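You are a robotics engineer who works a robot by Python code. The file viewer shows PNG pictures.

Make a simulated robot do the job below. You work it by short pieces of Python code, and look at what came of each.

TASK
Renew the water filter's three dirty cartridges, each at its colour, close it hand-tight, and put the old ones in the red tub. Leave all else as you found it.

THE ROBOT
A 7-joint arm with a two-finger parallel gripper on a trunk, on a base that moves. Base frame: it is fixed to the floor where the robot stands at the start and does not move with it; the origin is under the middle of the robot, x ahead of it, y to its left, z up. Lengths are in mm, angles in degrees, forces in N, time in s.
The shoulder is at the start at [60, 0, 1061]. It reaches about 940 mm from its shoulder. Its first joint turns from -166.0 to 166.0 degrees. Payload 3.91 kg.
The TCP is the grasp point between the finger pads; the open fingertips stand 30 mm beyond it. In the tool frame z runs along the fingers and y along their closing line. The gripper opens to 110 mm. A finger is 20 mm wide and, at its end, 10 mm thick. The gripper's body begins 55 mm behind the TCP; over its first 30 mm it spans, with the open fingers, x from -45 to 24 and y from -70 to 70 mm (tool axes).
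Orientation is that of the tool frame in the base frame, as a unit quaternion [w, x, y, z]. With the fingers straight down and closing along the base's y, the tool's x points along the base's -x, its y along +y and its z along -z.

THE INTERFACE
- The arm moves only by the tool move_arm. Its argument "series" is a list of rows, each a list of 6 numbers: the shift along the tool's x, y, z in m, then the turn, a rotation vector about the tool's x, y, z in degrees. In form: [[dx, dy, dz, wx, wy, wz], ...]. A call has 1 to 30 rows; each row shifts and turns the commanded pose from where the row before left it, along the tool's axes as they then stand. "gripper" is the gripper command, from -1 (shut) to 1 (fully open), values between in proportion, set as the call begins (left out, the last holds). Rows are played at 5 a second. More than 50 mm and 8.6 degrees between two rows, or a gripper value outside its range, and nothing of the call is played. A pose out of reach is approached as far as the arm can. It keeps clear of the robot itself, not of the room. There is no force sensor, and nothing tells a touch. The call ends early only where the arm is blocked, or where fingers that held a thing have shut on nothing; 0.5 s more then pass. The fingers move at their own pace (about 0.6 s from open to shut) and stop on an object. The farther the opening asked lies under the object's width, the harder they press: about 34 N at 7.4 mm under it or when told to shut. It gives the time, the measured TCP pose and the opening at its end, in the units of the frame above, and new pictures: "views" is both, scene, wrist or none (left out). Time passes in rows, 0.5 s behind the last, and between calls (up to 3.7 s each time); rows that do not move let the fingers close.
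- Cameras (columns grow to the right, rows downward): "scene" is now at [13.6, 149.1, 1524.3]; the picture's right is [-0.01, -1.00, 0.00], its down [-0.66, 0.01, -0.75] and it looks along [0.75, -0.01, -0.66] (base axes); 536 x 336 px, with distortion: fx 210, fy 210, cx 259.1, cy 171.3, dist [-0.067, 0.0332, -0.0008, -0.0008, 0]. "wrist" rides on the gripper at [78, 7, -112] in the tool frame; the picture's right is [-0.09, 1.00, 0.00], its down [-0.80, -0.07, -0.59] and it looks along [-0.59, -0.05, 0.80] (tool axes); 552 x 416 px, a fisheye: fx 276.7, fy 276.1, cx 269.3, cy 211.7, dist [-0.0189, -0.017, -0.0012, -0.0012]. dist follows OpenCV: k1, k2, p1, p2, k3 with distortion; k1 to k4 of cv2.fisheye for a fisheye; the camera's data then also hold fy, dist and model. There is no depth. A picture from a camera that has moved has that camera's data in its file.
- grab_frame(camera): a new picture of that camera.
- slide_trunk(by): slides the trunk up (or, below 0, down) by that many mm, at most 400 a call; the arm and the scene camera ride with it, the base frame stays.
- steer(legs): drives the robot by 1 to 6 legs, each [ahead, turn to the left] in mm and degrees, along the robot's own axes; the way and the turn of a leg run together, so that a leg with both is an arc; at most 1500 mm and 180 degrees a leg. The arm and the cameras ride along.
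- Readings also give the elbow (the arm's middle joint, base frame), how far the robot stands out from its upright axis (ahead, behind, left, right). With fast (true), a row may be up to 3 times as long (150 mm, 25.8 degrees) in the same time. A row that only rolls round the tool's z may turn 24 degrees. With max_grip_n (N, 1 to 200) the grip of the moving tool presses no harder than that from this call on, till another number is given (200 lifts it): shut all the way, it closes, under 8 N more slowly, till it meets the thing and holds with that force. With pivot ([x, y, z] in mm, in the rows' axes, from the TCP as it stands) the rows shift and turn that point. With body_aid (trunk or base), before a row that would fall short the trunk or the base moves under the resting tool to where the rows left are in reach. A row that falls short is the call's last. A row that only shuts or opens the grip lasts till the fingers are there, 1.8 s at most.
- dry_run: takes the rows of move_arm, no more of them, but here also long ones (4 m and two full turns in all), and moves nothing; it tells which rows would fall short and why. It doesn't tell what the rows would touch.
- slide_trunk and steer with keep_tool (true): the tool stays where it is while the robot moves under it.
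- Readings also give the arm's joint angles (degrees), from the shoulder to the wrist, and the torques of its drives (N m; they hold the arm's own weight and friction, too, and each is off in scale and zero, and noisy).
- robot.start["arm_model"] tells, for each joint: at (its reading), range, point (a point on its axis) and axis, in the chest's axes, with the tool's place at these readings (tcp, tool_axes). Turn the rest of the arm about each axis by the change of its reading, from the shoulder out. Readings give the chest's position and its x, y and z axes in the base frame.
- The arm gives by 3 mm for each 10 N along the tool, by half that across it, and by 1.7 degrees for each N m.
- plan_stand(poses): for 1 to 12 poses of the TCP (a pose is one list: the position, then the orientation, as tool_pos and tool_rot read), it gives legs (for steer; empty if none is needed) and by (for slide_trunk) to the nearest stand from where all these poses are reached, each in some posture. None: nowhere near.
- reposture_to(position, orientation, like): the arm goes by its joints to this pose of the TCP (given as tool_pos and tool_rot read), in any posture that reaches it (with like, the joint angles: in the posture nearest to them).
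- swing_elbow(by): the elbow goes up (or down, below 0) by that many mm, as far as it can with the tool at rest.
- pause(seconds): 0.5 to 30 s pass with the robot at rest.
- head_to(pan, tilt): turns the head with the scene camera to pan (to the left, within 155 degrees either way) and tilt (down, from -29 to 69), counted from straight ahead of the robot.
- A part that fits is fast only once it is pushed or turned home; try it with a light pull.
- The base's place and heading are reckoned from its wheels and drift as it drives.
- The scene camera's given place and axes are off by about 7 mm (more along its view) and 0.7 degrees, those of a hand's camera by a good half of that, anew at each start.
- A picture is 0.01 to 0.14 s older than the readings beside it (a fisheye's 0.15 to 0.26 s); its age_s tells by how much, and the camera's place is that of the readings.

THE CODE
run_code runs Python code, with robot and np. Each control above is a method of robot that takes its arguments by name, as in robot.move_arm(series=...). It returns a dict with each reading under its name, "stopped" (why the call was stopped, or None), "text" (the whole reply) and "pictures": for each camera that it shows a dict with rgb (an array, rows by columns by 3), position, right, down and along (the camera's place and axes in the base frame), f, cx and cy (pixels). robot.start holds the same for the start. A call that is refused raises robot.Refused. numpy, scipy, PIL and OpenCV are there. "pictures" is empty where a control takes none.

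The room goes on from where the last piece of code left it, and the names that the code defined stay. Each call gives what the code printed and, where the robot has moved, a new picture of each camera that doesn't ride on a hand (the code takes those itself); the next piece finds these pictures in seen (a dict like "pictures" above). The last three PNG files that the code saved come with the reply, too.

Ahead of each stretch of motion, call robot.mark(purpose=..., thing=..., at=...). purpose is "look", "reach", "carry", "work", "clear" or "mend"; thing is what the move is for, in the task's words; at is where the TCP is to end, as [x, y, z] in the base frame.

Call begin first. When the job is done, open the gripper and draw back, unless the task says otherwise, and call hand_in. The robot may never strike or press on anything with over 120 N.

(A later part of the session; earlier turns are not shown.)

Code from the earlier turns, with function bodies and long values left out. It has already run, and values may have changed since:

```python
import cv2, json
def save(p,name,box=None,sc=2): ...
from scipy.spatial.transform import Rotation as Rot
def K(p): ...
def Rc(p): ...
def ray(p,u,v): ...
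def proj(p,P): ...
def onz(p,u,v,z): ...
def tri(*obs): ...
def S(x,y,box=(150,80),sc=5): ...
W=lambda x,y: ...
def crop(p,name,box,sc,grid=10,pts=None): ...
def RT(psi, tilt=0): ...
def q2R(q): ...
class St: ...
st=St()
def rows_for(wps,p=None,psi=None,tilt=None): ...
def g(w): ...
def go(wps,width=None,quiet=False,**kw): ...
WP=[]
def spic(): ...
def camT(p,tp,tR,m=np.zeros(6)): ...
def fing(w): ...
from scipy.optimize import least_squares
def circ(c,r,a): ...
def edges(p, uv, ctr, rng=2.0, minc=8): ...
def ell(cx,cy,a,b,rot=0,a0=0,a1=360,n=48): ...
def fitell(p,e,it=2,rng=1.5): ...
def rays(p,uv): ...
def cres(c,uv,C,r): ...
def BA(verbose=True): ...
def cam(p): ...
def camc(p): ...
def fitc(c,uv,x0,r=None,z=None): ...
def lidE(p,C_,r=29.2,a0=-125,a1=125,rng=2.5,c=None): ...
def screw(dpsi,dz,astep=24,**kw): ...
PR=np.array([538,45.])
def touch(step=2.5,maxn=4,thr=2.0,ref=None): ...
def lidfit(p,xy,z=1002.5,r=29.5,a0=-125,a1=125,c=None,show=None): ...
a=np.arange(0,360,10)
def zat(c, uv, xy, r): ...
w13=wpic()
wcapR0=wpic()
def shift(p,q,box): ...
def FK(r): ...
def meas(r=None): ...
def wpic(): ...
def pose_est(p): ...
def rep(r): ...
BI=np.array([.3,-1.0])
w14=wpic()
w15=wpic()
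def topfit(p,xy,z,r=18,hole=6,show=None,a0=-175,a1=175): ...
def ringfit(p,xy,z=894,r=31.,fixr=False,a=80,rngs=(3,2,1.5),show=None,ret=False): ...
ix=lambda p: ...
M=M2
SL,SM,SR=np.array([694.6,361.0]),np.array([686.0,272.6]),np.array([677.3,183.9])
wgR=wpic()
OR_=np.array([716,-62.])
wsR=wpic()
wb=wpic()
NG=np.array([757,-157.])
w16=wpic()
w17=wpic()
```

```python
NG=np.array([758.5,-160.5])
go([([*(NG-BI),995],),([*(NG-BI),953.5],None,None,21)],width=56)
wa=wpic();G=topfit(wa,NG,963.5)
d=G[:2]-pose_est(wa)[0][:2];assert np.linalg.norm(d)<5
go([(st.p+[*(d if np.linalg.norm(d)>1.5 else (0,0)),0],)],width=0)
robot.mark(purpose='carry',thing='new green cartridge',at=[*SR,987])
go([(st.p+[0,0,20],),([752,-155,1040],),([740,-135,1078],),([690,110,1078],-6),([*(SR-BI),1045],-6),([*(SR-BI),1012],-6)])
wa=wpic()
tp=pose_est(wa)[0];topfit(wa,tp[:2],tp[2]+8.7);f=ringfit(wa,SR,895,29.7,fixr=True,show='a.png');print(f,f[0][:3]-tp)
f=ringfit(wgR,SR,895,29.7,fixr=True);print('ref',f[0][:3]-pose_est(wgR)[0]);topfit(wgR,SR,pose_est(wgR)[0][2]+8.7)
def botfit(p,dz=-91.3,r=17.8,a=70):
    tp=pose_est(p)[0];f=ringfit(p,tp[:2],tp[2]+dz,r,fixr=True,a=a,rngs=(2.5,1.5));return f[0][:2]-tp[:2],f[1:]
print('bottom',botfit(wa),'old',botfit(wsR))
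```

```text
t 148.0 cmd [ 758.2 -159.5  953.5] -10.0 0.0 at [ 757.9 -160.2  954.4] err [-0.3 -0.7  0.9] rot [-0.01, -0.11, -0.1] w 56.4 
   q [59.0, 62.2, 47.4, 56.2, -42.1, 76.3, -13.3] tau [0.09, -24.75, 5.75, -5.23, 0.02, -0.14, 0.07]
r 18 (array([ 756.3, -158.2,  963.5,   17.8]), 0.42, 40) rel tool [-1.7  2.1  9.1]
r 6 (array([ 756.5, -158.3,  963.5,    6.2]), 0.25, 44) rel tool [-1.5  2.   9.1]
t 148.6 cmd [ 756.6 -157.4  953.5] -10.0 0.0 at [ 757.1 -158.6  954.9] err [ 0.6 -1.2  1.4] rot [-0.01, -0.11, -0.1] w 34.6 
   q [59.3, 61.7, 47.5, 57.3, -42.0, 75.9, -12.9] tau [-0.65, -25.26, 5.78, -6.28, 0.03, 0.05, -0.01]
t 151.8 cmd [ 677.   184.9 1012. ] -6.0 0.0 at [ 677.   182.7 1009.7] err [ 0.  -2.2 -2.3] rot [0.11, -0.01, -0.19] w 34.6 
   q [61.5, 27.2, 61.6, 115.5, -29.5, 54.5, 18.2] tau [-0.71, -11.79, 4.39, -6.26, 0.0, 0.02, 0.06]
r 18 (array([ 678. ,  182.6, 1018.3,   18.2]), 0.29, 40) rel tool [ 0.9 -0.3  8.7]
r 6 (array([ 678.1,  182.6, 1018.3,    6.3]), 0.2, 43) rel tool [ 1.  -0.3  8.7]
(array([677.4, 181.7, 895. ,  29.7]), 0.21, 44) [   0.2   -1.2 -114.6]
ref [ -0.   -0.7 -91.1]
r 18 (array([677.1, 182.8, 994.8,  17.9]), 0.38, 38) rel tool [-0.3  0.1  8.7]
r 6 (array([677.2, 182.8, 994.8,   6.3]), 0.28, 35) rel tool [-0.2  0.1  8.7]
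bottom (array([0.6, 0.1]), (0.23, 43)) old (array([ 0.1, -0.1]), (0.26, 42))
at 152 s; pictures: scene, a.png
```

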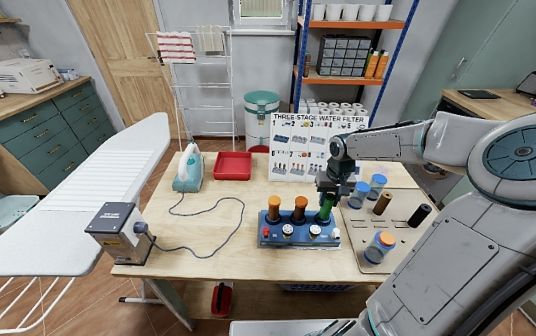

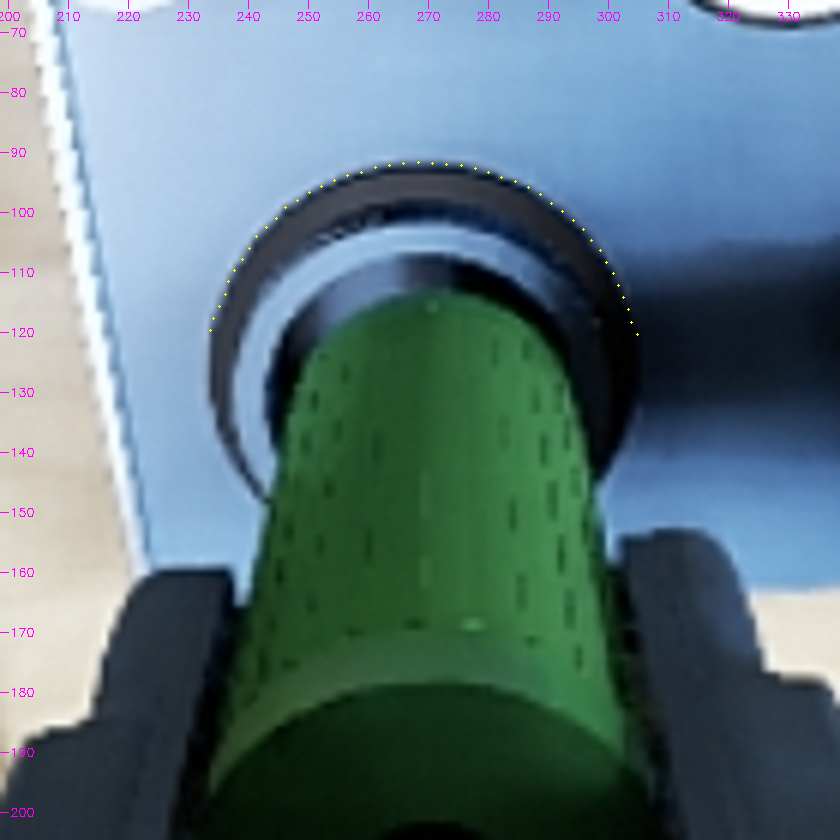

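```python
xy=st.p[:2]+[-.3,-.7]
go([([*xy,1006],),([*xy,994],None,None,4)])
assert meas()[2]-st.p[2]<4
robot.mark(purpose='work',thing='new green cartridge',at=[*SR,987])
go([([*xy,981],None,None,3.3)])
wb=wpic();crop(wb,'a.png',(180,70,360,250),5)
f=ringfit(wb,SR,895,29.7);print(f,f[0][:3]-pose_est(wb)[0],ringfit(wgR,SR,895,29.7));topfit(wb,SR,pose_est(wb)[0][2]+8.7)
```

```text
t 152.9 cmd [676.7 184.2 994. ] -6.0 0.0 at [676.6 183.6 994. ] err [-0.1 -0.6  0. ] rot [0.11, -0.12, 0.04] w 34.6 
   q [59.9, 28.5, 59.8, 116.4, -31.1, 52.6, 19.3] tau [-0.47, -12.62, 4.6, -5.97, -0.03, -0.11, 0.05]
t 154.0 cmd [676.7 184.2 981. ] -6.0 0.0 at [677.9 182.4 984.3] err [ 1.2 -1.8  3.3] rot [-0.11, 0.12, -0.07] w 34.6 
   q [58.4, 29.5, 58.2, 116.6, -32.4, 51.7, 20.3] tau [0.11, -10.62, 3.7, -4.15, -0.02, -0.88, 0.0]
(array([676.9, 182. , 895. ,  29.8]), 0.2, 44) [ -0.7  -0.5 -89.5] (array([677.5, 182. , 895. ,  29.8]), 0.2, 44)
r 18 (array([678.5, 182.3, 993.2,  18.1]), 0.26, 36) rel tool [ 0.9 -0.3  8.7]
r 6 (array([678.6, 182.3, 993.2,   6.3]), 0.22, 37) rel tool [ 1.  -0.3  8.7]
at 154 s; pictures: scene, a.png
```

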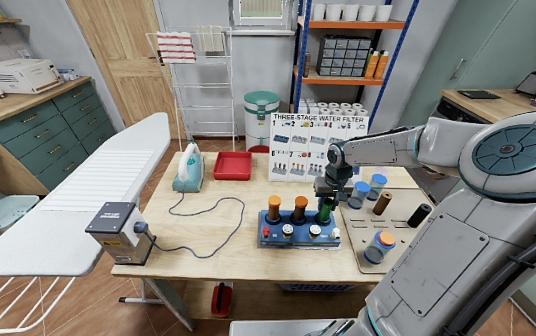

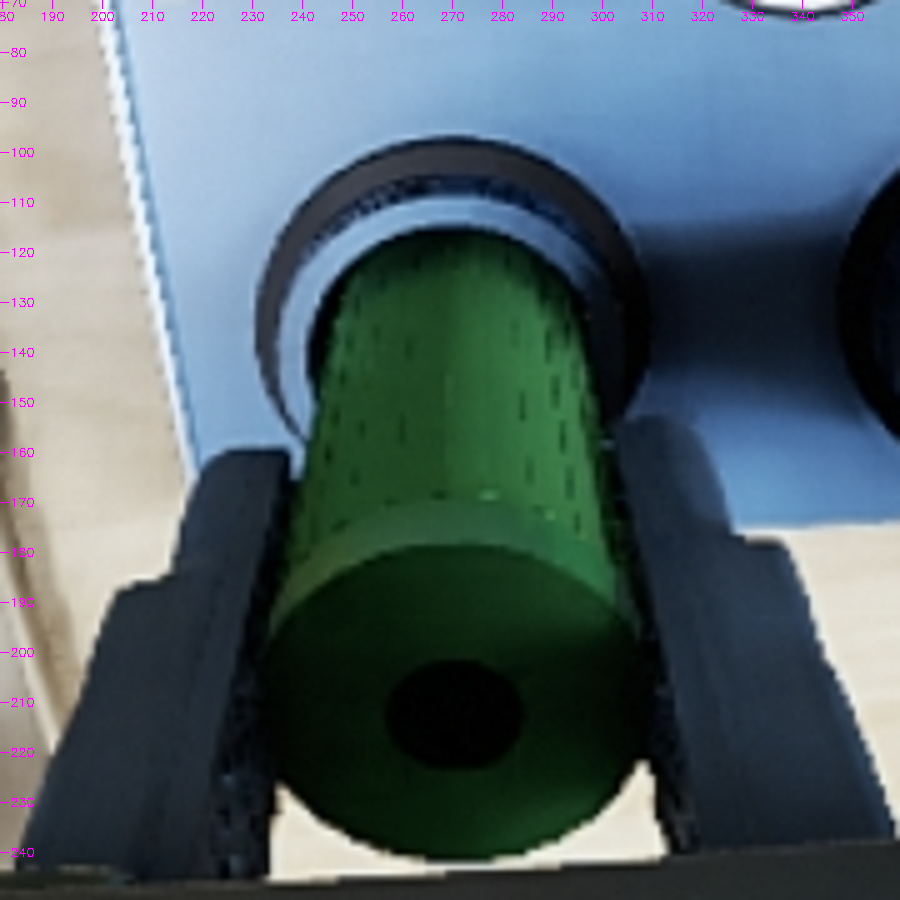

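```python
go([([*xy,977],None,None,2)]);wp1=wpic()
go([([*xy,985.3],None,None,3)]);wp2=wpic()
def relmove(p,q,zs=893,mask=None):
    # shift of the camera between two near pictures, from the texture of the filter's plate and the table
    A=cv2.cvtColor(np.asarray(p['rgb']).astype(np.uint8),cv2.COLOR_RGB2GRAY);B=cv2.cvtColor(np.asarray(q['rgb']).astype(np.uint8),cv2.COLOR_RGB2GRAY)
    m=np.zeros_like(A);m[8:145,70:480]=255;m[85:,215:325]=0
    a=cv2.goodFeaturesToTrack(A,200,.01,5,mask=m);b,ok,_=cv2.calcOpticalFlowPyrLK(A,B,a,None,winSize=(15,15));a=a[ok==1];b=b[ok==1]
    c=cam(p);d=rays(c,a);X=c['position']+d*((zs-c['position'][2])/d[:,2])[:,None];tp,tR=pose_est(p)
    s=least_squares(lambda x:np.r_[(proj(camT(p,tp+x[:3],Rot.from_rotvec(x[3:],degrees=True).as_matrix()@tR,M),X)-b).ravel(),x[3:]*.5],np.zeros(6),loss='soft_l1',f_scale=.15)
    return np.round(s.x,2).tolist(),len(a)
print(relmove(wb,wp1),relmove(wp1,wp2))
```

```text
t 154.5 cmd [676.7 184.2 977. ] -6.0 0.0 at [678.  182.4 984.6] err [ 1.3 -1.8  7.6] rot [-0.11, 0.01, -0.07] w 34.6 
   q [58.4, 29.4, 58.2, 116.6, -32.4, 51.6, 20.4] tau [-1.04, -7.03, 1.97, -1.5, -0.07, -0.5, 0.08]
t 155.5 cmd [676.7 184.2 985.3] -6.0 0.0 at [676.7 182.6 986.2] err [ 0.  -1.6  0.9] rot [0.11, -0.12, 0.04] w 34.6 
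   q [59.1, 28.9, 58.6, 116.9, -31.8, 51.5, 19.8] tau [-0.2, -12.59, 4.51, -5.74, 0.08, -0.11, 0.01]
([0.67, 0.03, -0.68, 0.04, 0.41, 0.05], 190) ([-0.32, -0.24, 0.54, 0.15, -0.18, -0.0], 189)
at 155 s; pictures: scene
```

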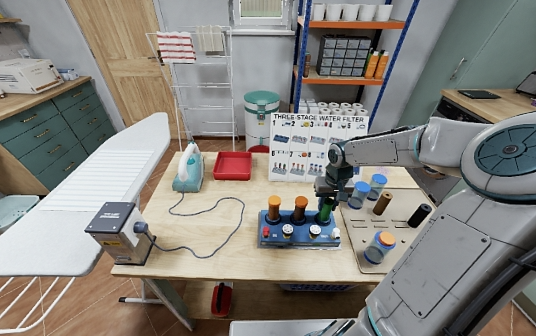

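```python
go([([*xy,987.3],)]);wp3=wpic()
print(relmove(wp2,wp3),relmove(wb,wp3),'old lift 6:',relmove(wgR,WP[ix(wgR)+1]))
```

```text
t 155.9 cmd [676.7 184.2 987.3] -6.0 0.0 at [677.  182.6 988.2] err [ 0.3 -1.6  0.9] rot [-0.23, 0.01, -0.07] w 34.6 
   q [58.9, 28.7, 58.6, 116.8, -31.8, 51.7, 19.9] tau [-1.16, -12.72, 5.67, -5.9, 0.48, -0.21, 0.01]
([-1.05, 0.27, 1.47, 0.04, -0.23, 0.02], 200) ([-0.34, 0.01, 1.31, 0.23, 0.24, 0.05], 190) old lift 6: ([0.77, 0.32, 2.8, -0.03, 0.49, -0.02], 200)
at 156 s; pictures: scene
```

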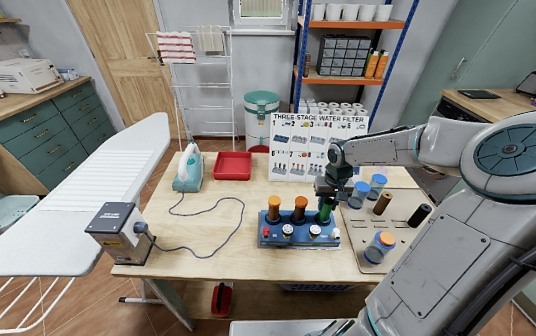

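```python
go([([*xy,1013],None,None,9)])
wa=wpic();tp=pose_est(wa)[0];f=ringfit(wa,SR,895,29.7,fixr=True);d=f[0][:2]-tp[:2]-[0,-.7]-(botfit(wa)[0]-[.1,-.1]);print(f,d)
assert np.linalg.norm(d)<4
xy=xy+d*.6
go([([*xy,1005],),([*xy,985],None,None,5),([*xy,974],None,None,3)])
wp1=wpic();topfit(wp1,SR,pose_est(wp1)[0][2]+8.7);print(ringfit(wp1,SR,895,29.7,fixr=True)[0][:3]-pose_est(wp1)[0]);crop(wp1,'a.png',(180,70,360,250),5)
```

```text
t 157.0 cmd [ 676.7  184.2 1013. ] -6.0 0.0 at [ 677.2  183.  1014.9] err [ 0.5 -1.2  1.9] rot [-0.01, -0.11, -0.07] w 34.6 
   q [61.9, 26.8, 62.2, 115.1, -29.0, 55.2, 17.7] tau [-0.57, -11.66, 4.12, -6.18, -0.05, -0.03, 0.07]
(array([677.3, 182.7, 895. ,  29.7]), 0.18, 44) [-0.6 -0. ]
t 158.9 cmd [676.3 184.2 974. ] -6.0 0.0 at [677.6 183.2 984.5] err [ 1.3 -1.  10.5] rot [-0.11, 0.01, -0.07] w 34.6 
   q [58.4, 29.4, 58.2, 116.7, -32.4, 51.6, 20.4] tau [-1.51, -5.55, 1.75, -0.29, 0.12, -0.71, 0.09]
r 18 (array([678.5, 182.9, 993.4,  18.1]), 0.27, 34) rel tool [ 0.9 -0.3  8.7]
r 6 (array([678.6, 182.8, 993.4,   6.3]), 0.26, 43) rel tool [ 1.  -0.3  8.7]
[ -0.2  -0.8 -89.7]
at 159 s; pictures: scene, a.png
```

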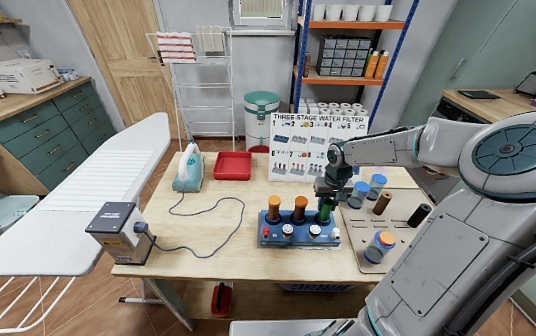

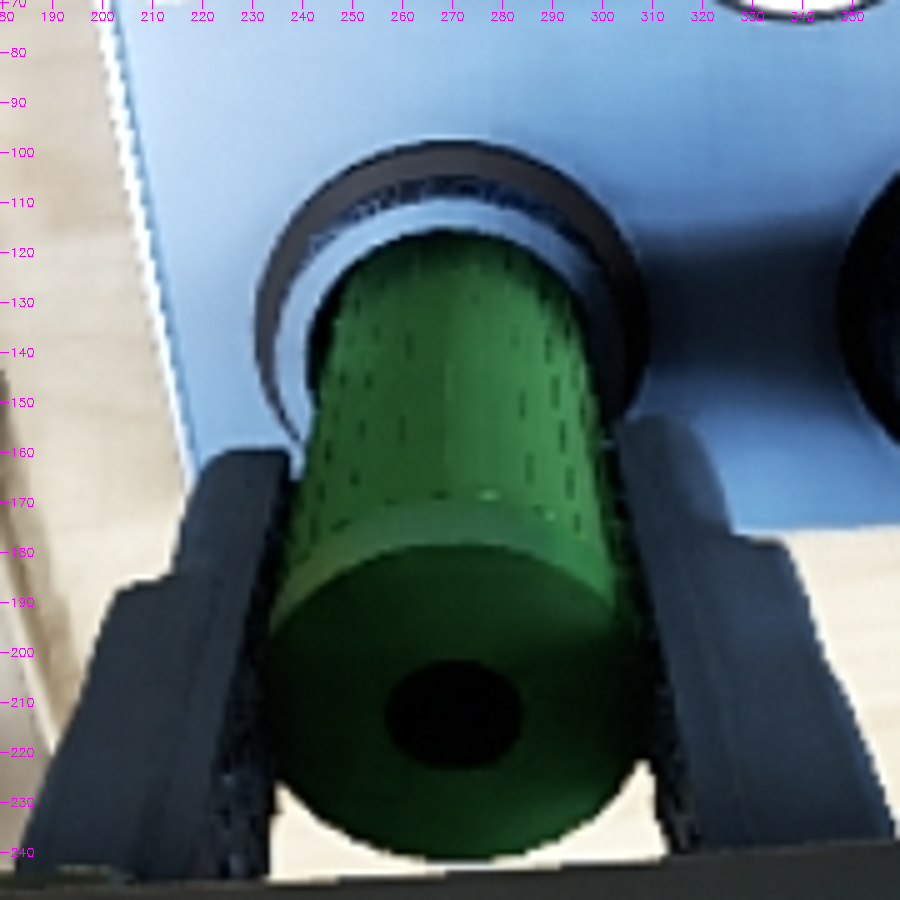

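```python
go([([*xy,983],None,None,5)],quiet=True)
robot.mark(purpose='clear',thing='new green cartridge',at=[*SR,1050])
go([(None,),([*xy,1015],None,None,17),([*xy,1048],)],width=57,quiet=True)
w18=wpic();topfit(w18,SR,995);print(ringfit(w18,SR,895,29.7,fixr=True));topfit(w15,SR+2,995);print(ringfit(w15,SR+2,895,29.7,fixr=True))
robot.mark(purpose='reach',thing='cap of the middle cartridge',at=[*SM,1017])
go([([*(SM-BI),1046],),([*(SM-BI),1017],None,None,15)])
wa=wpic();f=ringfit(wa,SM,895,29.7,fixr=True);d=f[0][:2]-pose_est(wa)[0][:2]-[0,-.7];print(f,d)
assert np.linalg.norm(d)<5
xy=st.p[:2]+(d if np.linalg.norm(d)>1.2 else 0)
go([([*xy,1017],)],width=0)
wcapM0=wpic()
robot.mark(purpose='work',thing='cap of the middle cartridge',at=[*SM,1040])
go([([*xy,1018.5],)]);wb=wpic()
go([([*xy,1020],)]);wc=wpic()
print(relmove(wcapM0,wb),relmove(wb,wc))
save(wcapM0,'a.png');crop(w18,'b.png',(200,70,480,220),5)
```

```text
r 18 (array([677.3, 183.3, 995. ,  17.9]), 0.26, 40) rel tool [ -0.4   1.7 -53.9]
r 6 (array([677.5, 183.3, 995. ,   6.2]), 0.17, 44) rel tool [ -0.2   1.7 -53.9]
(array([677.3, 182.6, 895. ,  29.7]), 0.13, 44)
r 18 (array([679.7, 185.2, 995. ,  18. ]), 0.31, 38) rel tool [  4.8   3.3 -55.2]
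r 6 (array([679.9, 185.3, 995. ,   6.1]), 0.14, 44) rel tool [  5.    3.3 -55.2]
(array([680.2, 185.1, 895. ,  29.7]), 0.14, 44)
t 162.6 cmd [ 685.7  273.6 1017. ] -6.0 0.0 at [ 687.1  271.8 1017.1] err [ 1.4 -1.8  0.1] rot [0.0, 0.0, -0.19] w 56.4 
   q [50.2, 25.8, 62.2, 115.6, -28.1, 55.1, 29.2] tau [0.1, -11.92, 4.66, -5.62, 0.08, -0.11, 0.01]
(array([685.4, 270.6, 895. ,  29.7]), 0.19, 44) [-1.8 -0.4]
t 163.3 cmd [ 683.9  273.2 1017. ] -6.0 0.0 at [ 685.   272.6 1016.4] err [ 1.2 -0.7 -0.6] rot [0.0, 0.0, -0.19] w 42.3 
   q [50.4, 25.5, 62.3, 116.0, -27.9, 54.9, 29.1] tau [-0.69, -10.5, 3.77, -6.15, -0.03, 0.04, 0.08]
t 163.8 cmd [ 683.9  273.2 1018.5] -6.0 0.0 at [ 684.5  273.6 1018.9] err [0.6 0.4 0.4] rot [0.0, 0.0, -0.19] w 42.3 
   q [50.7, 25.2, 62.6, 116.0, -27.6, 55.1, 28.8] tau [-0.26, -10.98, 4.31, -6.08, 0.08, 0.03, 0.02]
t 164.3 cmd [ 683.9  273.2 1020. ] -6.0 0.0 at [ 684.8  271.3 1020.3] err [ 1.  -2.   0.3] rot [-0.11, 0.01, -0.07] w 42.3 
   q [51.0, 25.1, 62.7, 115.8, -27.4, 55.3, 28.5] tau [-0.16, -11.4, 4.15, -6.1, 0.07, 0.02, 0.03]
([-0.0, -0.12, 0.21, 0.05, 0.09, 0.02], 200) ([-0.9, -0.31, 1.91, 0.0, -0.12, 0.03], 200)
at 164 s; pictures: scene, a.png, b.png
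```

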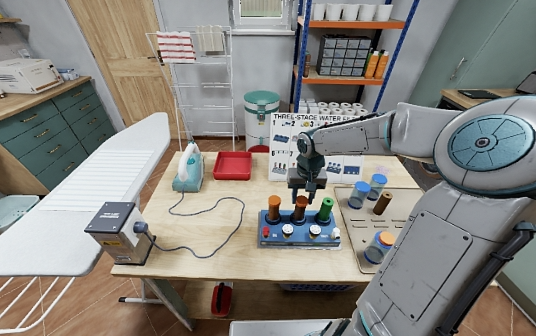

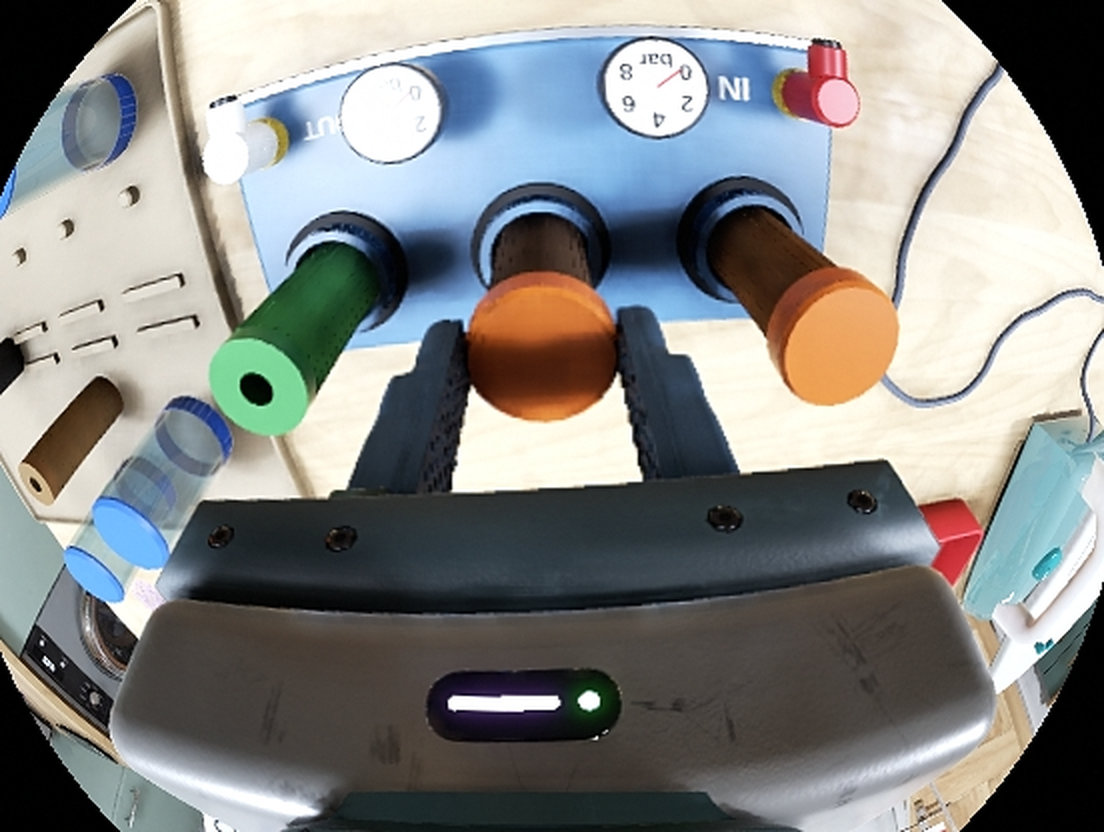

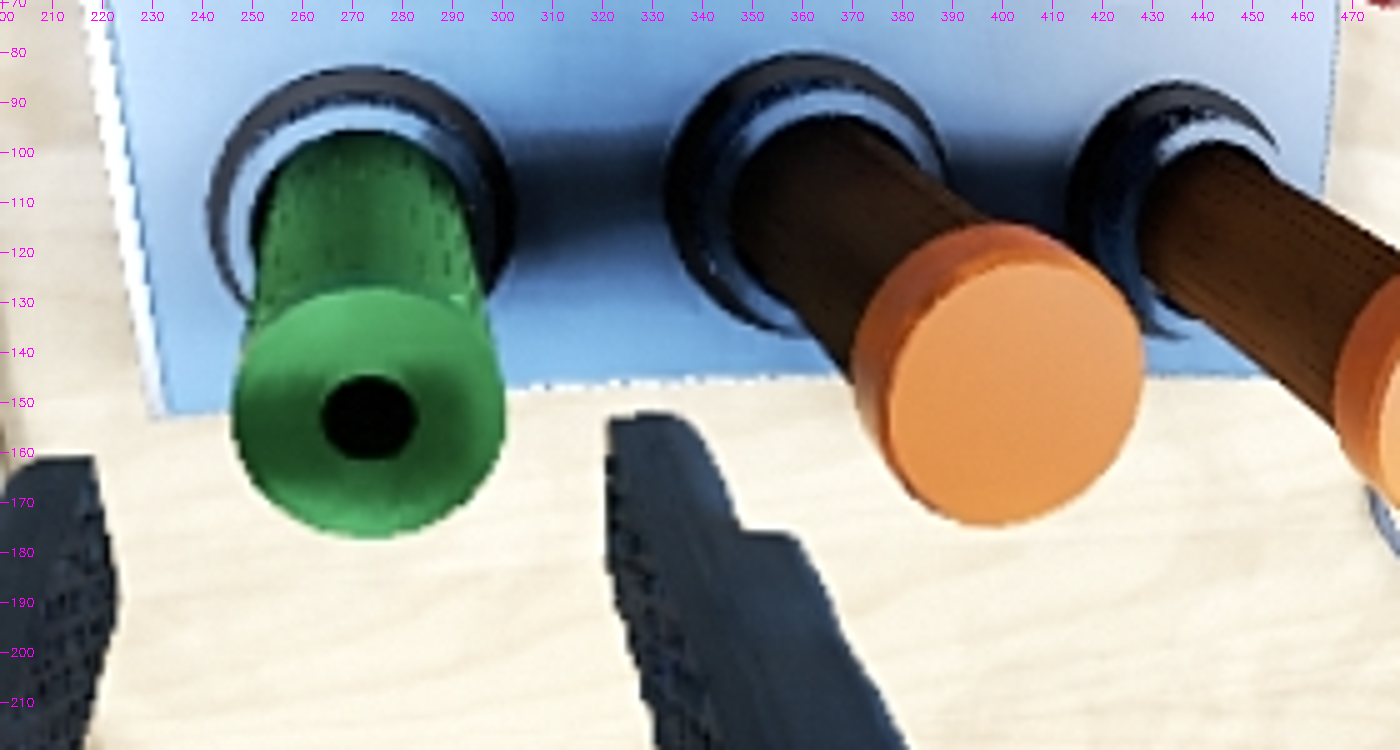

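```python
PMr=np.array([762.5,14.0])
robot.mark(purpose='carry',thing='cap of the middle cartridge',at=[*PMr,1001])
go([([*xy,1034],None,None,7),([*xy,1052],),([754,42,1048],-6),([*(PMr-BI),1025],),([*(PMr-BI),1008],),([*(PMr-BI),999],None,None,3)])
wb=wpic();crop(wb,'a.png',(180,70,360,230),5)
```

```text
t 167.4 cmd [762.2  15.  999. ] -6.0 0.0 at [ 763.8   13.8 1000.8] err [ 1.6 -1.2  1.8] rot [-0.11, 0.01, -0.07] w 42.3 
   q [57.8, 45.9, 52.2, 84.5, -37.8, 68.2, 2.9] tau [-0.13, -19.73, 6.08, -5.75, 0.08, -0.02, 0.01]
at 167 s; pictures: scene, a.png
```

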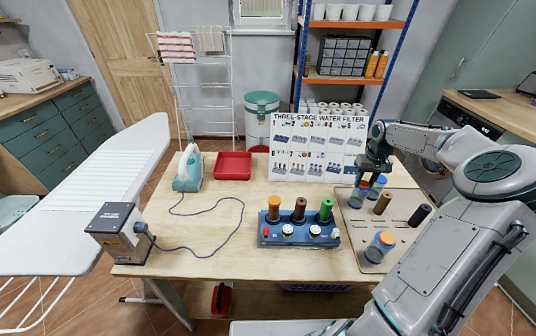

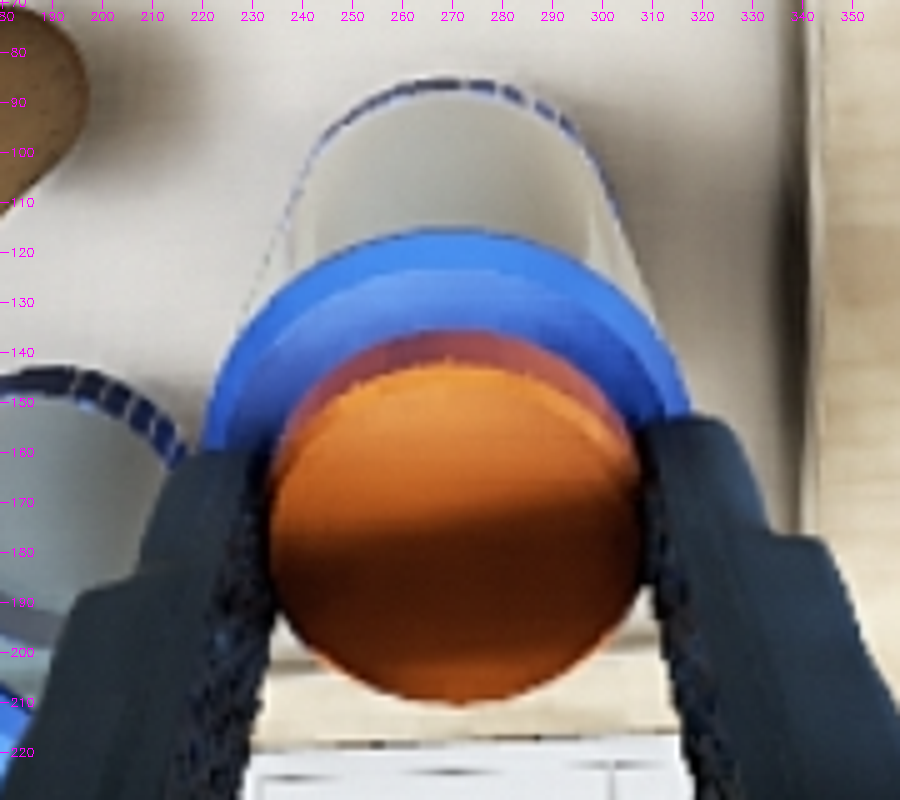

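```python
robot.mark(purpose='clear',thing='cap of the middle cartridge',at=[*PMr,1040])
go([(None,),(st.p+[0,0,18],),(st.p+[0,0,42],)],width=56,quiet=True)
w19=wpic()
def capfit(p,xy,ztop,r=21.3,show=None):
    # near half: lower edge of the skirt; far half: upper edge of the skirt
    c=cam(p);xy=np.array(xy[:2],float)
    for rng in(4,2.5,1.5):
        e1=lidE(p,np.array([*xy,ztop-12.5]),r,-60,60,min(rng,2),c)[::2];e2=lidE(p,np.array([*xy,ztop-1.5]),r,100,260,rng,c)
        if rng==4: e1=e1[:0]
        fn=lambda x:np.r_[cres(c,e1,np.array([*x,ztop-12.5]),r) if len(e1) else [],cres(c,e2,np.array([*x,ztop-1.5]),r)]
        s=least_squares(fn,xy,loss='soft_l1',f_scale=.4);xy=s.x
    print('cap',xy,'rel',xy-pose_est(p)[0][:2],round(float(np.sqrt(np.mean(s.fun**2))),2),len(e1),len(e2))
    if show:
        u,v=proj(c,[*xy,ztop])[0].astype(int);crop(p,show,(u-70,v-70,u+70,v+50),6,pts=np.r_[e1.reshape(-1,2),e2])
    return xy
capfit(w13,SR,998);print(ringfit(w13,SR,895,29.7,fixr=True))
cR=capfit(w14,PR,982.5,show='b.png');cM=capfit(w19,PMr+[2.5,0],982.5,show='c.png')
robot.mark(purpose='reach',thing='cap of the right cartridge',at=[*cR,1002])
go([([*(cR-BI),1040],15),([*(cR-BI),1018],),([*(cR-BI),1002.5],None,None,8)])
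wa=wpic();cR2=capfit(wa,cR,982.5,show='a.png')
```

```text
cap [676.4 184.6] rel [-0.5  0.2] 0.35 21 44
(array([677.2, 184.7, 895. ,  29.7]), 0.15, 44)
cap [539.   45.7] rel [-6.9 -5.6] 0.5 22 44
cap [763.7  14.4] rel [ 1.7 -0.6] 0.51 22 42
t 170.9 cmd [ 538.7   46.7 1002.5] 15.0 0.0 at [ 539.8   45.  1003.3] err [ 1.1 -1.7  0.8] rot [0.13, -0.1, -0.41] w 55.9 
   q [100.9, 24.1, 73.3, 125.8, -30.2, 51.0, -27.0] tau [-0.07, -8.86, 4.24, -5.51, -0.01, -0.13, 0.04]
cap [537.7  45.4] rel [-2.3  0.2] 0.86 13 23
at 171 s; pictures: scene, b.png, c.png, a.png
```

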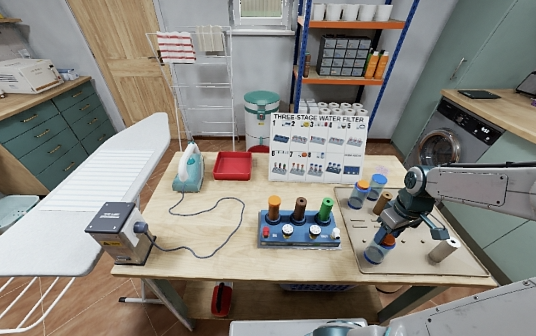

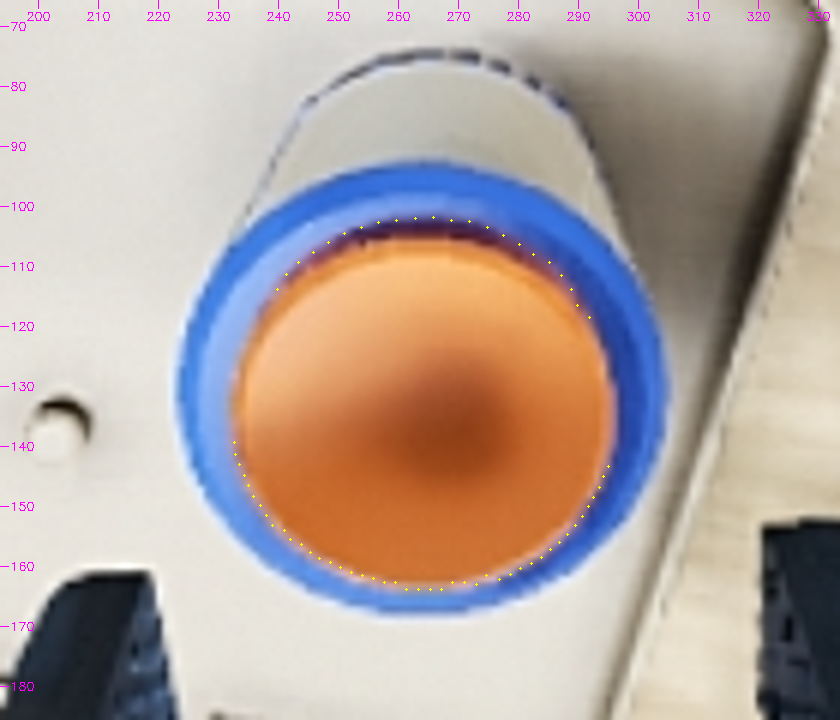

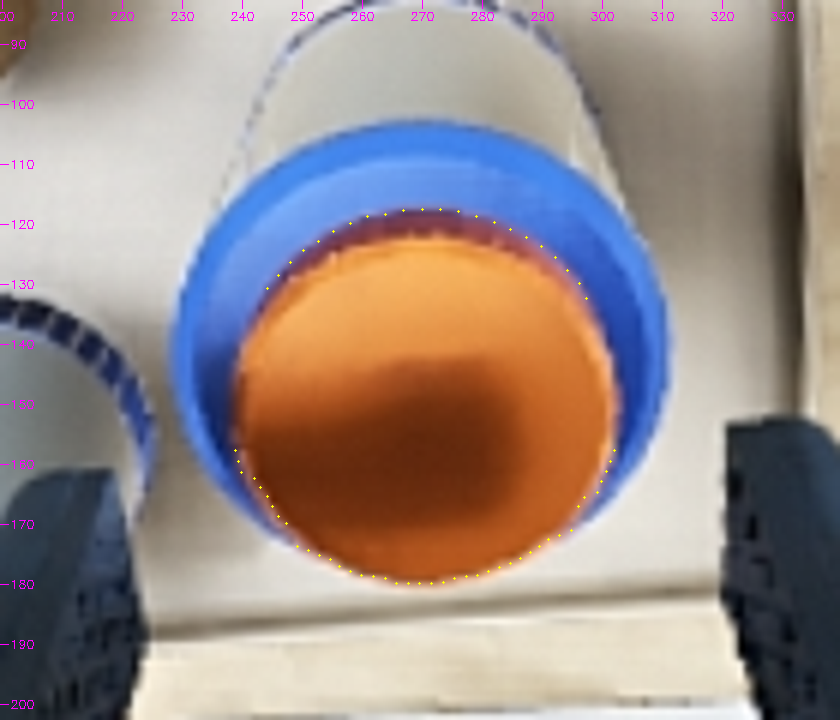

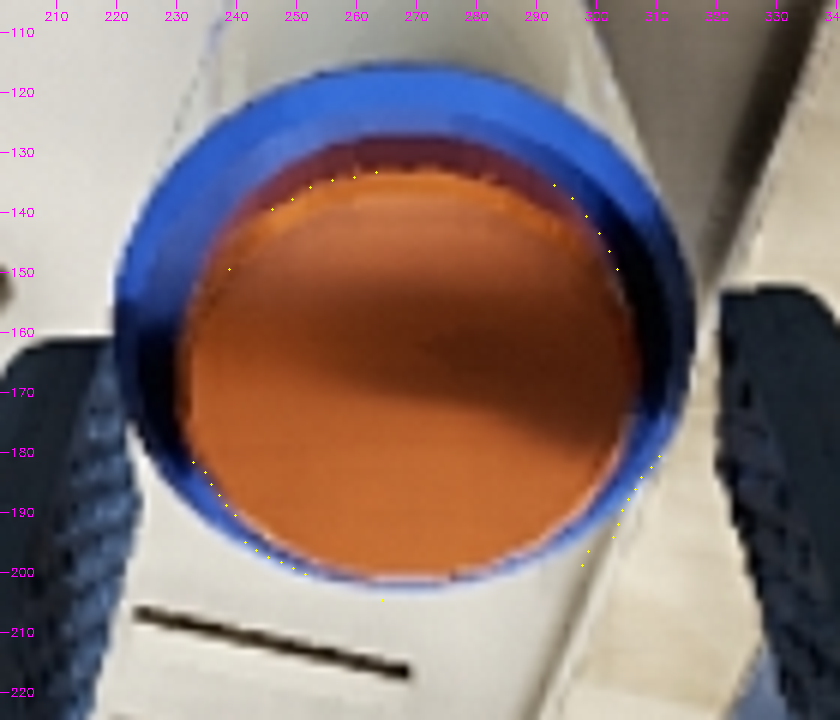

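```python
def orange(p):
    im=np.asarray(p['rgb']).astype(float);q=dict(p);o=np.clip((im[...,0]-np.maximum(im[...,1],im[...,2]))/(im[...,0]+20)*5,0,1)*200;q['rgb']=np.dstack([o,o,o]);return q
cR2=capfit(orange(wa),cR-[2,0],982.5,show='b.png');capfit(orange(wcapR0),SR,998)
d=cR2-pose_est(wa)[0][:2];assert np.linalg.norm(d)<6
go([(st.p+[*d,-.5],)],quiet=True)
go([(None,)],width=0)
zg=meas()[2];capoff=982.5-zg
robot.mark(purpose='carry',thing='cap of the right cartridge',at=[*SR,1018])
go([(st.p+[0,0,15],),([548,56,1046],13),([*(SR-BI),1050],-6),([*(SR-BI),1035],)])
wa=wpic();tp=pose_est(wa)[0]
cc=capfit(orange(wa),tp[:2],tp[2]+capoff);cc=capfit(wa,cc,tp[2]+capoff,show='a.png');f=ringfit(wa,SR,895,29.7,fixr=True);print(f,capoff,'d',f[0][:2]+[0,.6]-cc)
```

```text
cap [535.7  45.8] rel [-4.3  0.7] 0.81 7 27
cap [677.1 181.3] rel [-2.2  0. ] 0.4 9 44
t 172.5 cmd [ 534.4   47.3 1002. ] 15.0 0.0 at [ 534.9   46.2 1003.5] err [ 0.4 -1.2  1.5] rot [0.13, -0.1, -0.41] w 42.1 
   q [102.2, 23.6, 73.9, 126.5, -29.8, 50.6, -27.8] tau [-0.01, -8.33, 3.84, -5.51, 0.02, -0.07, 0.06]
t 174.6 cmd [ 677.   184.9 1035. ] -6.0 0.0 at [ 678.4  183.8 1034.5] err [ 1.4 -1.1 -0.5] rot [0.01, 0.11, 0.04] w 42.1 
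   q [62.7, 25.2, 63.2, 113.2, -26.6, 57.9, 15.7] tau [-0.35, -11.65, 4.3, -6.33, 0.1, -0.02, 0.04]
cap [680.4 183.6] rel [ 1.6 -0.3] 0.22 22 44
cap [680.2 183.6] rel [ 1.3 -0.3] 0.35 22 40
(array([677.2, 181.6, 895. ,  29.7]), 0.14, 44) -21.00125430410594 d [-3.  -1.4]
at 175 s; pictures: scene, b.png, a.png
```

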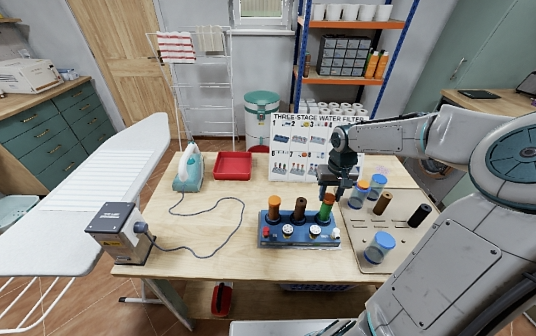

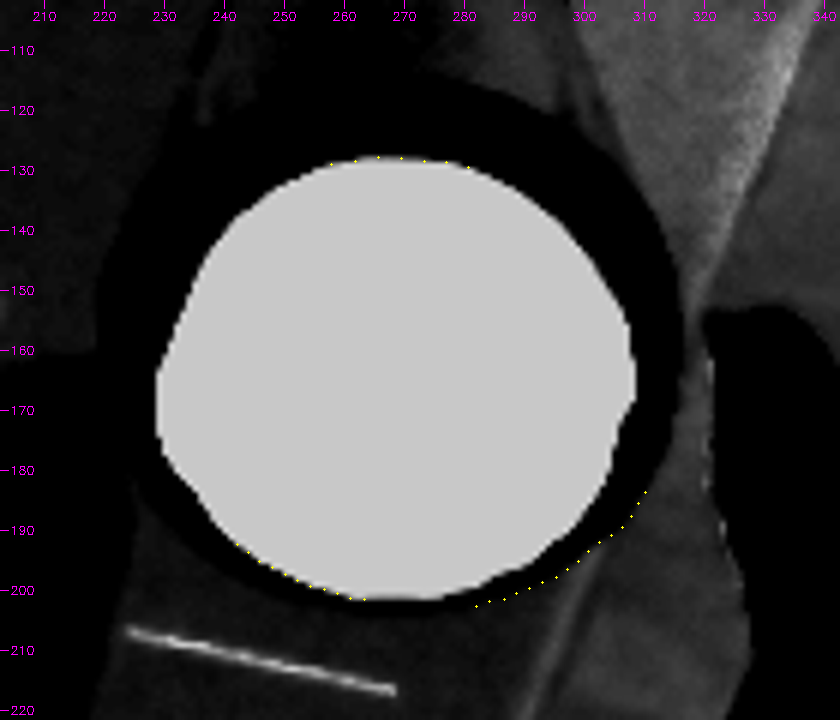

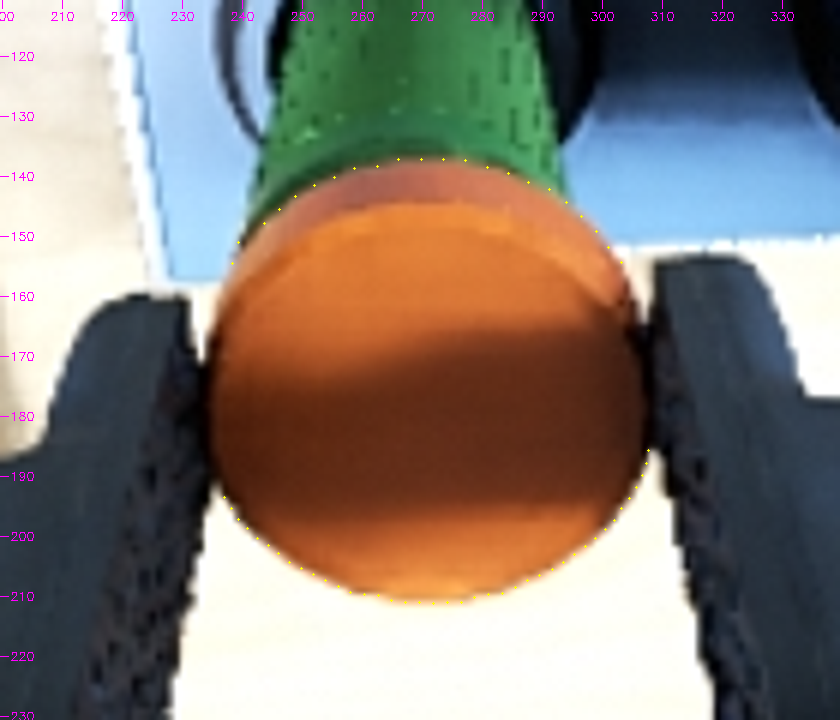

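```python
def capalign(S_,show=None):
    p=wpic();tp=pose_est(p)[0]
    cc=capfit(orange(p),tp[:2]+crel,tp[2]+capoff);cc=capfit(p,cc,tp[2]+capoff);f=ringfit(p,S_,895,29.7,fixr=True,rngs=(4,3,2,1.5));d=f[0][:2]+[0,.4]-cc;print(f,'d',d)
    if show: crop(p,show,(200,75,340,215),6,pts=proj(cam(p),circ([*(f[0][:2]+[0,.4]),991],18,a)))
    return d
crel=cc-tp[:2]
go([(st.p+[-3,-1.4,-3],)])
d=capalign(SR,'a.png')
```

```text
t 175.2 cmd [ 674.   183.5 1032. ] -6.0 0.0 at [ 675.6  181.5 1032.4] err [ 1.6 -2.   0.4] rot [0.01, 0.11, 0.04] w 42.1 
   q [63.3, 24.9, 63.2, 113.9, -26.5, 57.3, 15.3] tau [-0.61, -11.61, 4.23, -6.22, 0.02, 0.07, 0.05]
cap [677.4 181.5] rel [ 1.6 -0.3] 0.31 22 44
cap [677.2 181.5] rel [ 1.4 -0.3] 0.4 21 40
(array([675.1, 180.7, 895. ,  29.7]), 0.18, 44) d [-2.1 -0.4]
at 175 s; pictures: scene, a.png
```

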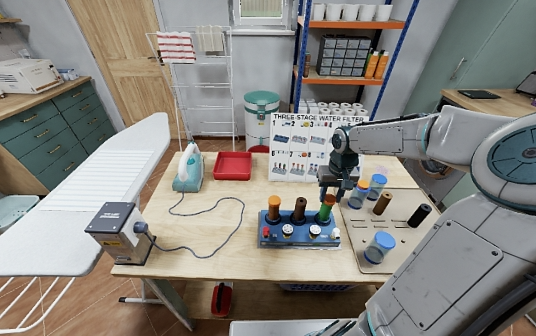

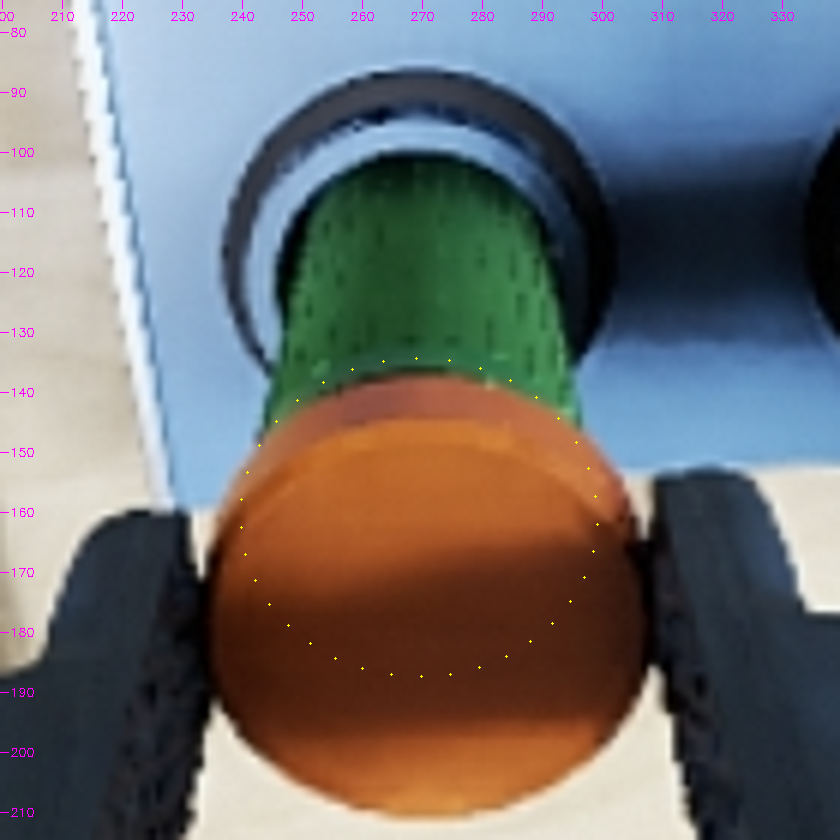

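```python
go([(st.p+[-2.5,-.5,-2],)])
d=capalign(SR,'a.png')
if np.linalg.norm(d-[.5,0])<1.0:
    robot.mark(purpose='work',thing='cap of the right cartridge',at=[*SR,1019])
    go([([*st.p[:2],1022],None,None,2.7)])
    capalign(SR,'b.png')
```

```text
t 175.8 cmd [ 671.5  183.  1030. ] -6.0 0.0 at [ 673.3  181.6 1029.8] err [ 1.8 -1.4 -0.2] rot [0.01, 0.11, 0.16] w 42.1 
   q [63.5, 24.9, 63.2, 114.4, -26.6, 56.9, 15.2] tau [-0.31, -11.03, 3.99, -6.08, 0.01, -0.1, 0.02]
cap [674.9 181.5] rel [ 1.6 -0.3] 0.23 22 44
cap [674.7 181.6] rel [ 1.4 -0.2] 0.36 22 40
(array([676.8, 182.5, 895. ,  29.7]), 0.13, 44) d [2.1 1.3]
at 176 s; pictures: scene, a.png
```

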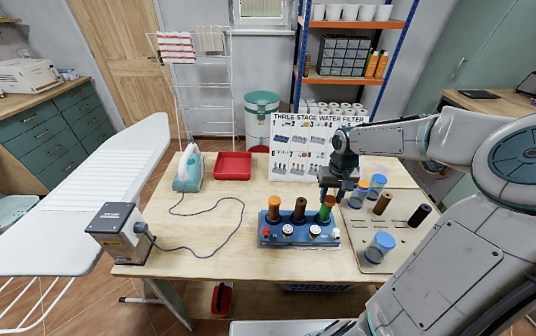

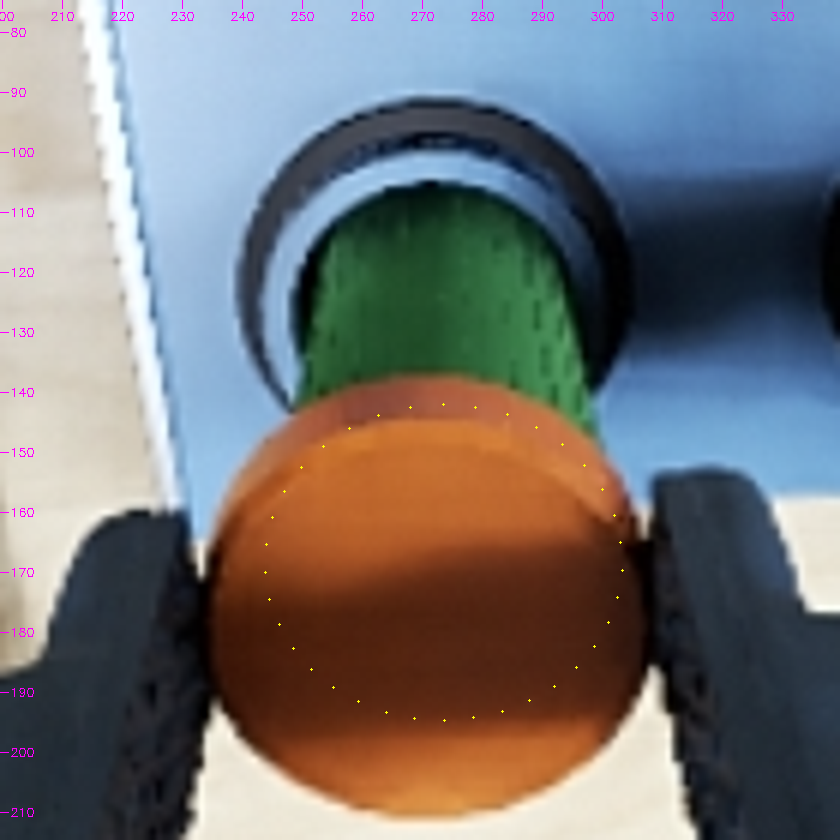

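```python
print([round(float(p['age_s']),2) for p in WP[-6:]])
d=capalign(SR,'a.png');print(WP[-1]['position'],WP[-2]['position'],relmove(WP[-2],WP[-1]))
```

```text
[0.21, 0.24, 0.23, 0.23, 0.23, 0.23]
cap [674.9 181.5] rel [ 1.6 -0.3] 0.22 22 44
cap [674.7 181.6] rel [ 1.4 -0.2] 0.36 22 40
(array([676.8, 182.5, 895. ,  29.7]), 0.12, 44) d [2.1 1.3]
[ 596.7  197.2 1140.9] [ 596.7  197.2 1140.9] ([-0.33, -0.02, 0.27, 0.01, -0.13, 0.01], 200)
at 176 s; pictures: a.png
```

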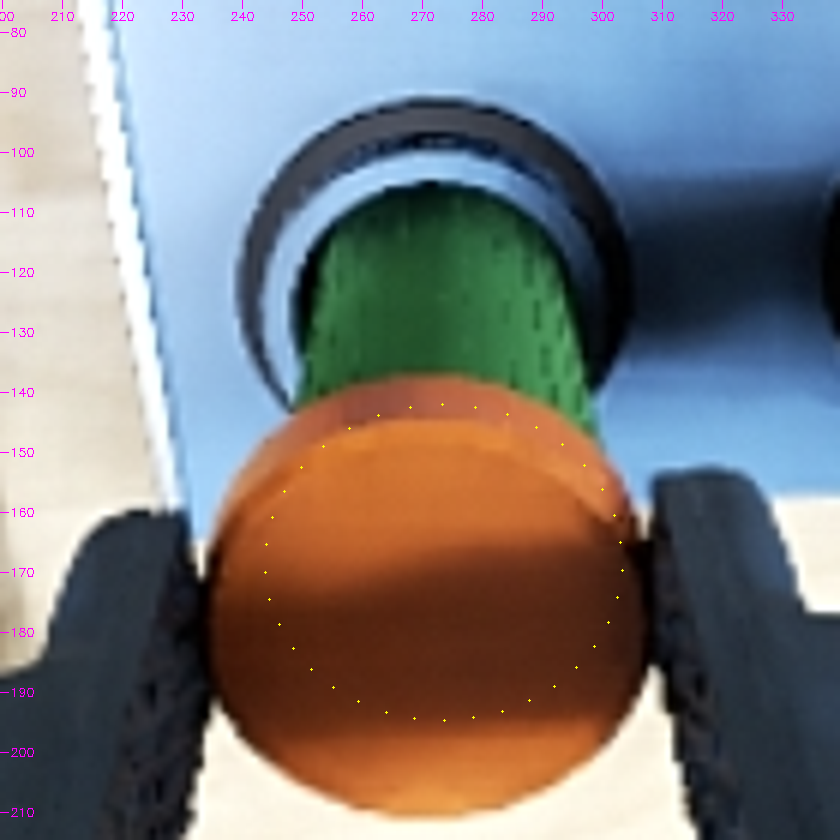

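```python
def wpic():
    for i in range(4): p=robot.grab_frame(camera='wrist')['pictures']['wrist']
    p['tp']=meas();p['tR']=Rot.from_matrix([q2R(st.r['tool_rot']),FK(st.r)[1]]).mean().as_matrix();p['cmd']=(st.p.copy(),st.psi,st.tilt);WP.append(p);return p
go([(st.p+[1.7,1.2,-.5],)])
d=capalign(SR,'a.png')
if np.linalg.norm(d-[.4,0])<1.0:
    robot.mark(purpose='work',thing='cap of the right cartridge',at=[*SR,1019])
    go([([*st.p[:2],1022],None,None,2.7)])
    capalign(SR,'b.png')
```

```text
t 176.4 cmd [ 673.2  184.2 1029.5] -6.0 0.0 at [ 674.6  183.3 1029.8] err [ 1.4 -0.9  0.3] rot [0.01, 0.11, 0.16] w 42.1 
   q [63.0, 24.9, 63.0, 114.3, -26.7, 56.9, 15.5] tau [-0.14, -10.69, 3.85, -6.4, 0.04, -0.06, 0.05]
cap [676.2 183.3] rel [ 1.6 -0.3] 0.28 22 44
cap [676.  183.4] rel [ 1.3 -0.3] 0.36 22 40
(array([678.3, 183.5, 895. ,  29.7]), 0.15, 44) d [2.3 0.5]
at 176 s; pictures: scene, a.png
```

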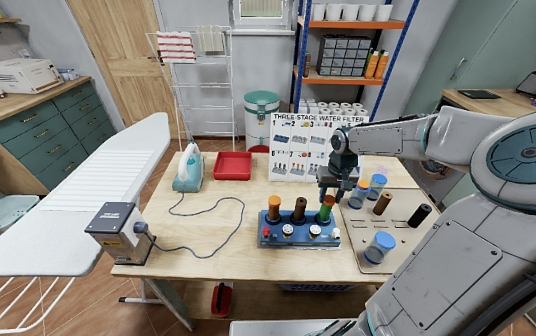

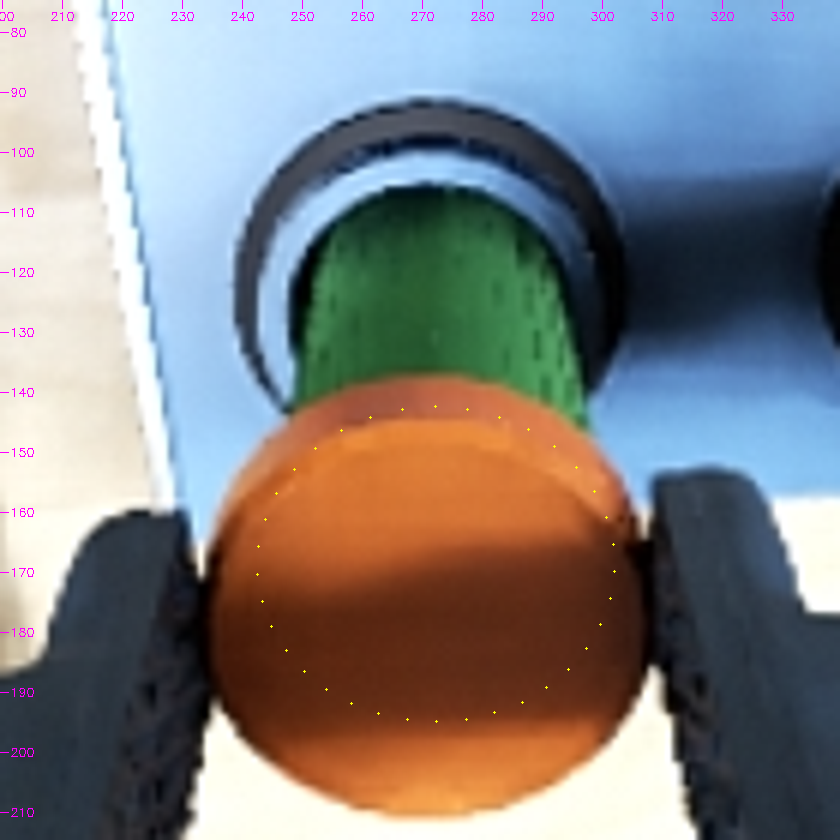

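```python
d=capalign(SR,'a.png');print(WP[-1]['position'],WP[-2]['position'],relmove(WP[-2],WP[-1]))
```

```text
cap [676.3 183.4] rel [ 1.6 -0.3] 0.23 22 44
cap [676.  183.4] rel [ 1.4 -0.3] 0.34 22 40
(array([678.3, 183.5, 895. ,  29.7]), 0.16, 44) d [2.3 0.5]
[ 598.1  199.6 1141.3] [ 598.1  199.6 1141.3] ([0.16, -0.01, -0.13, -0.0, 0.06, -0.01], 200)
at 176 s; pictures: a.png
```

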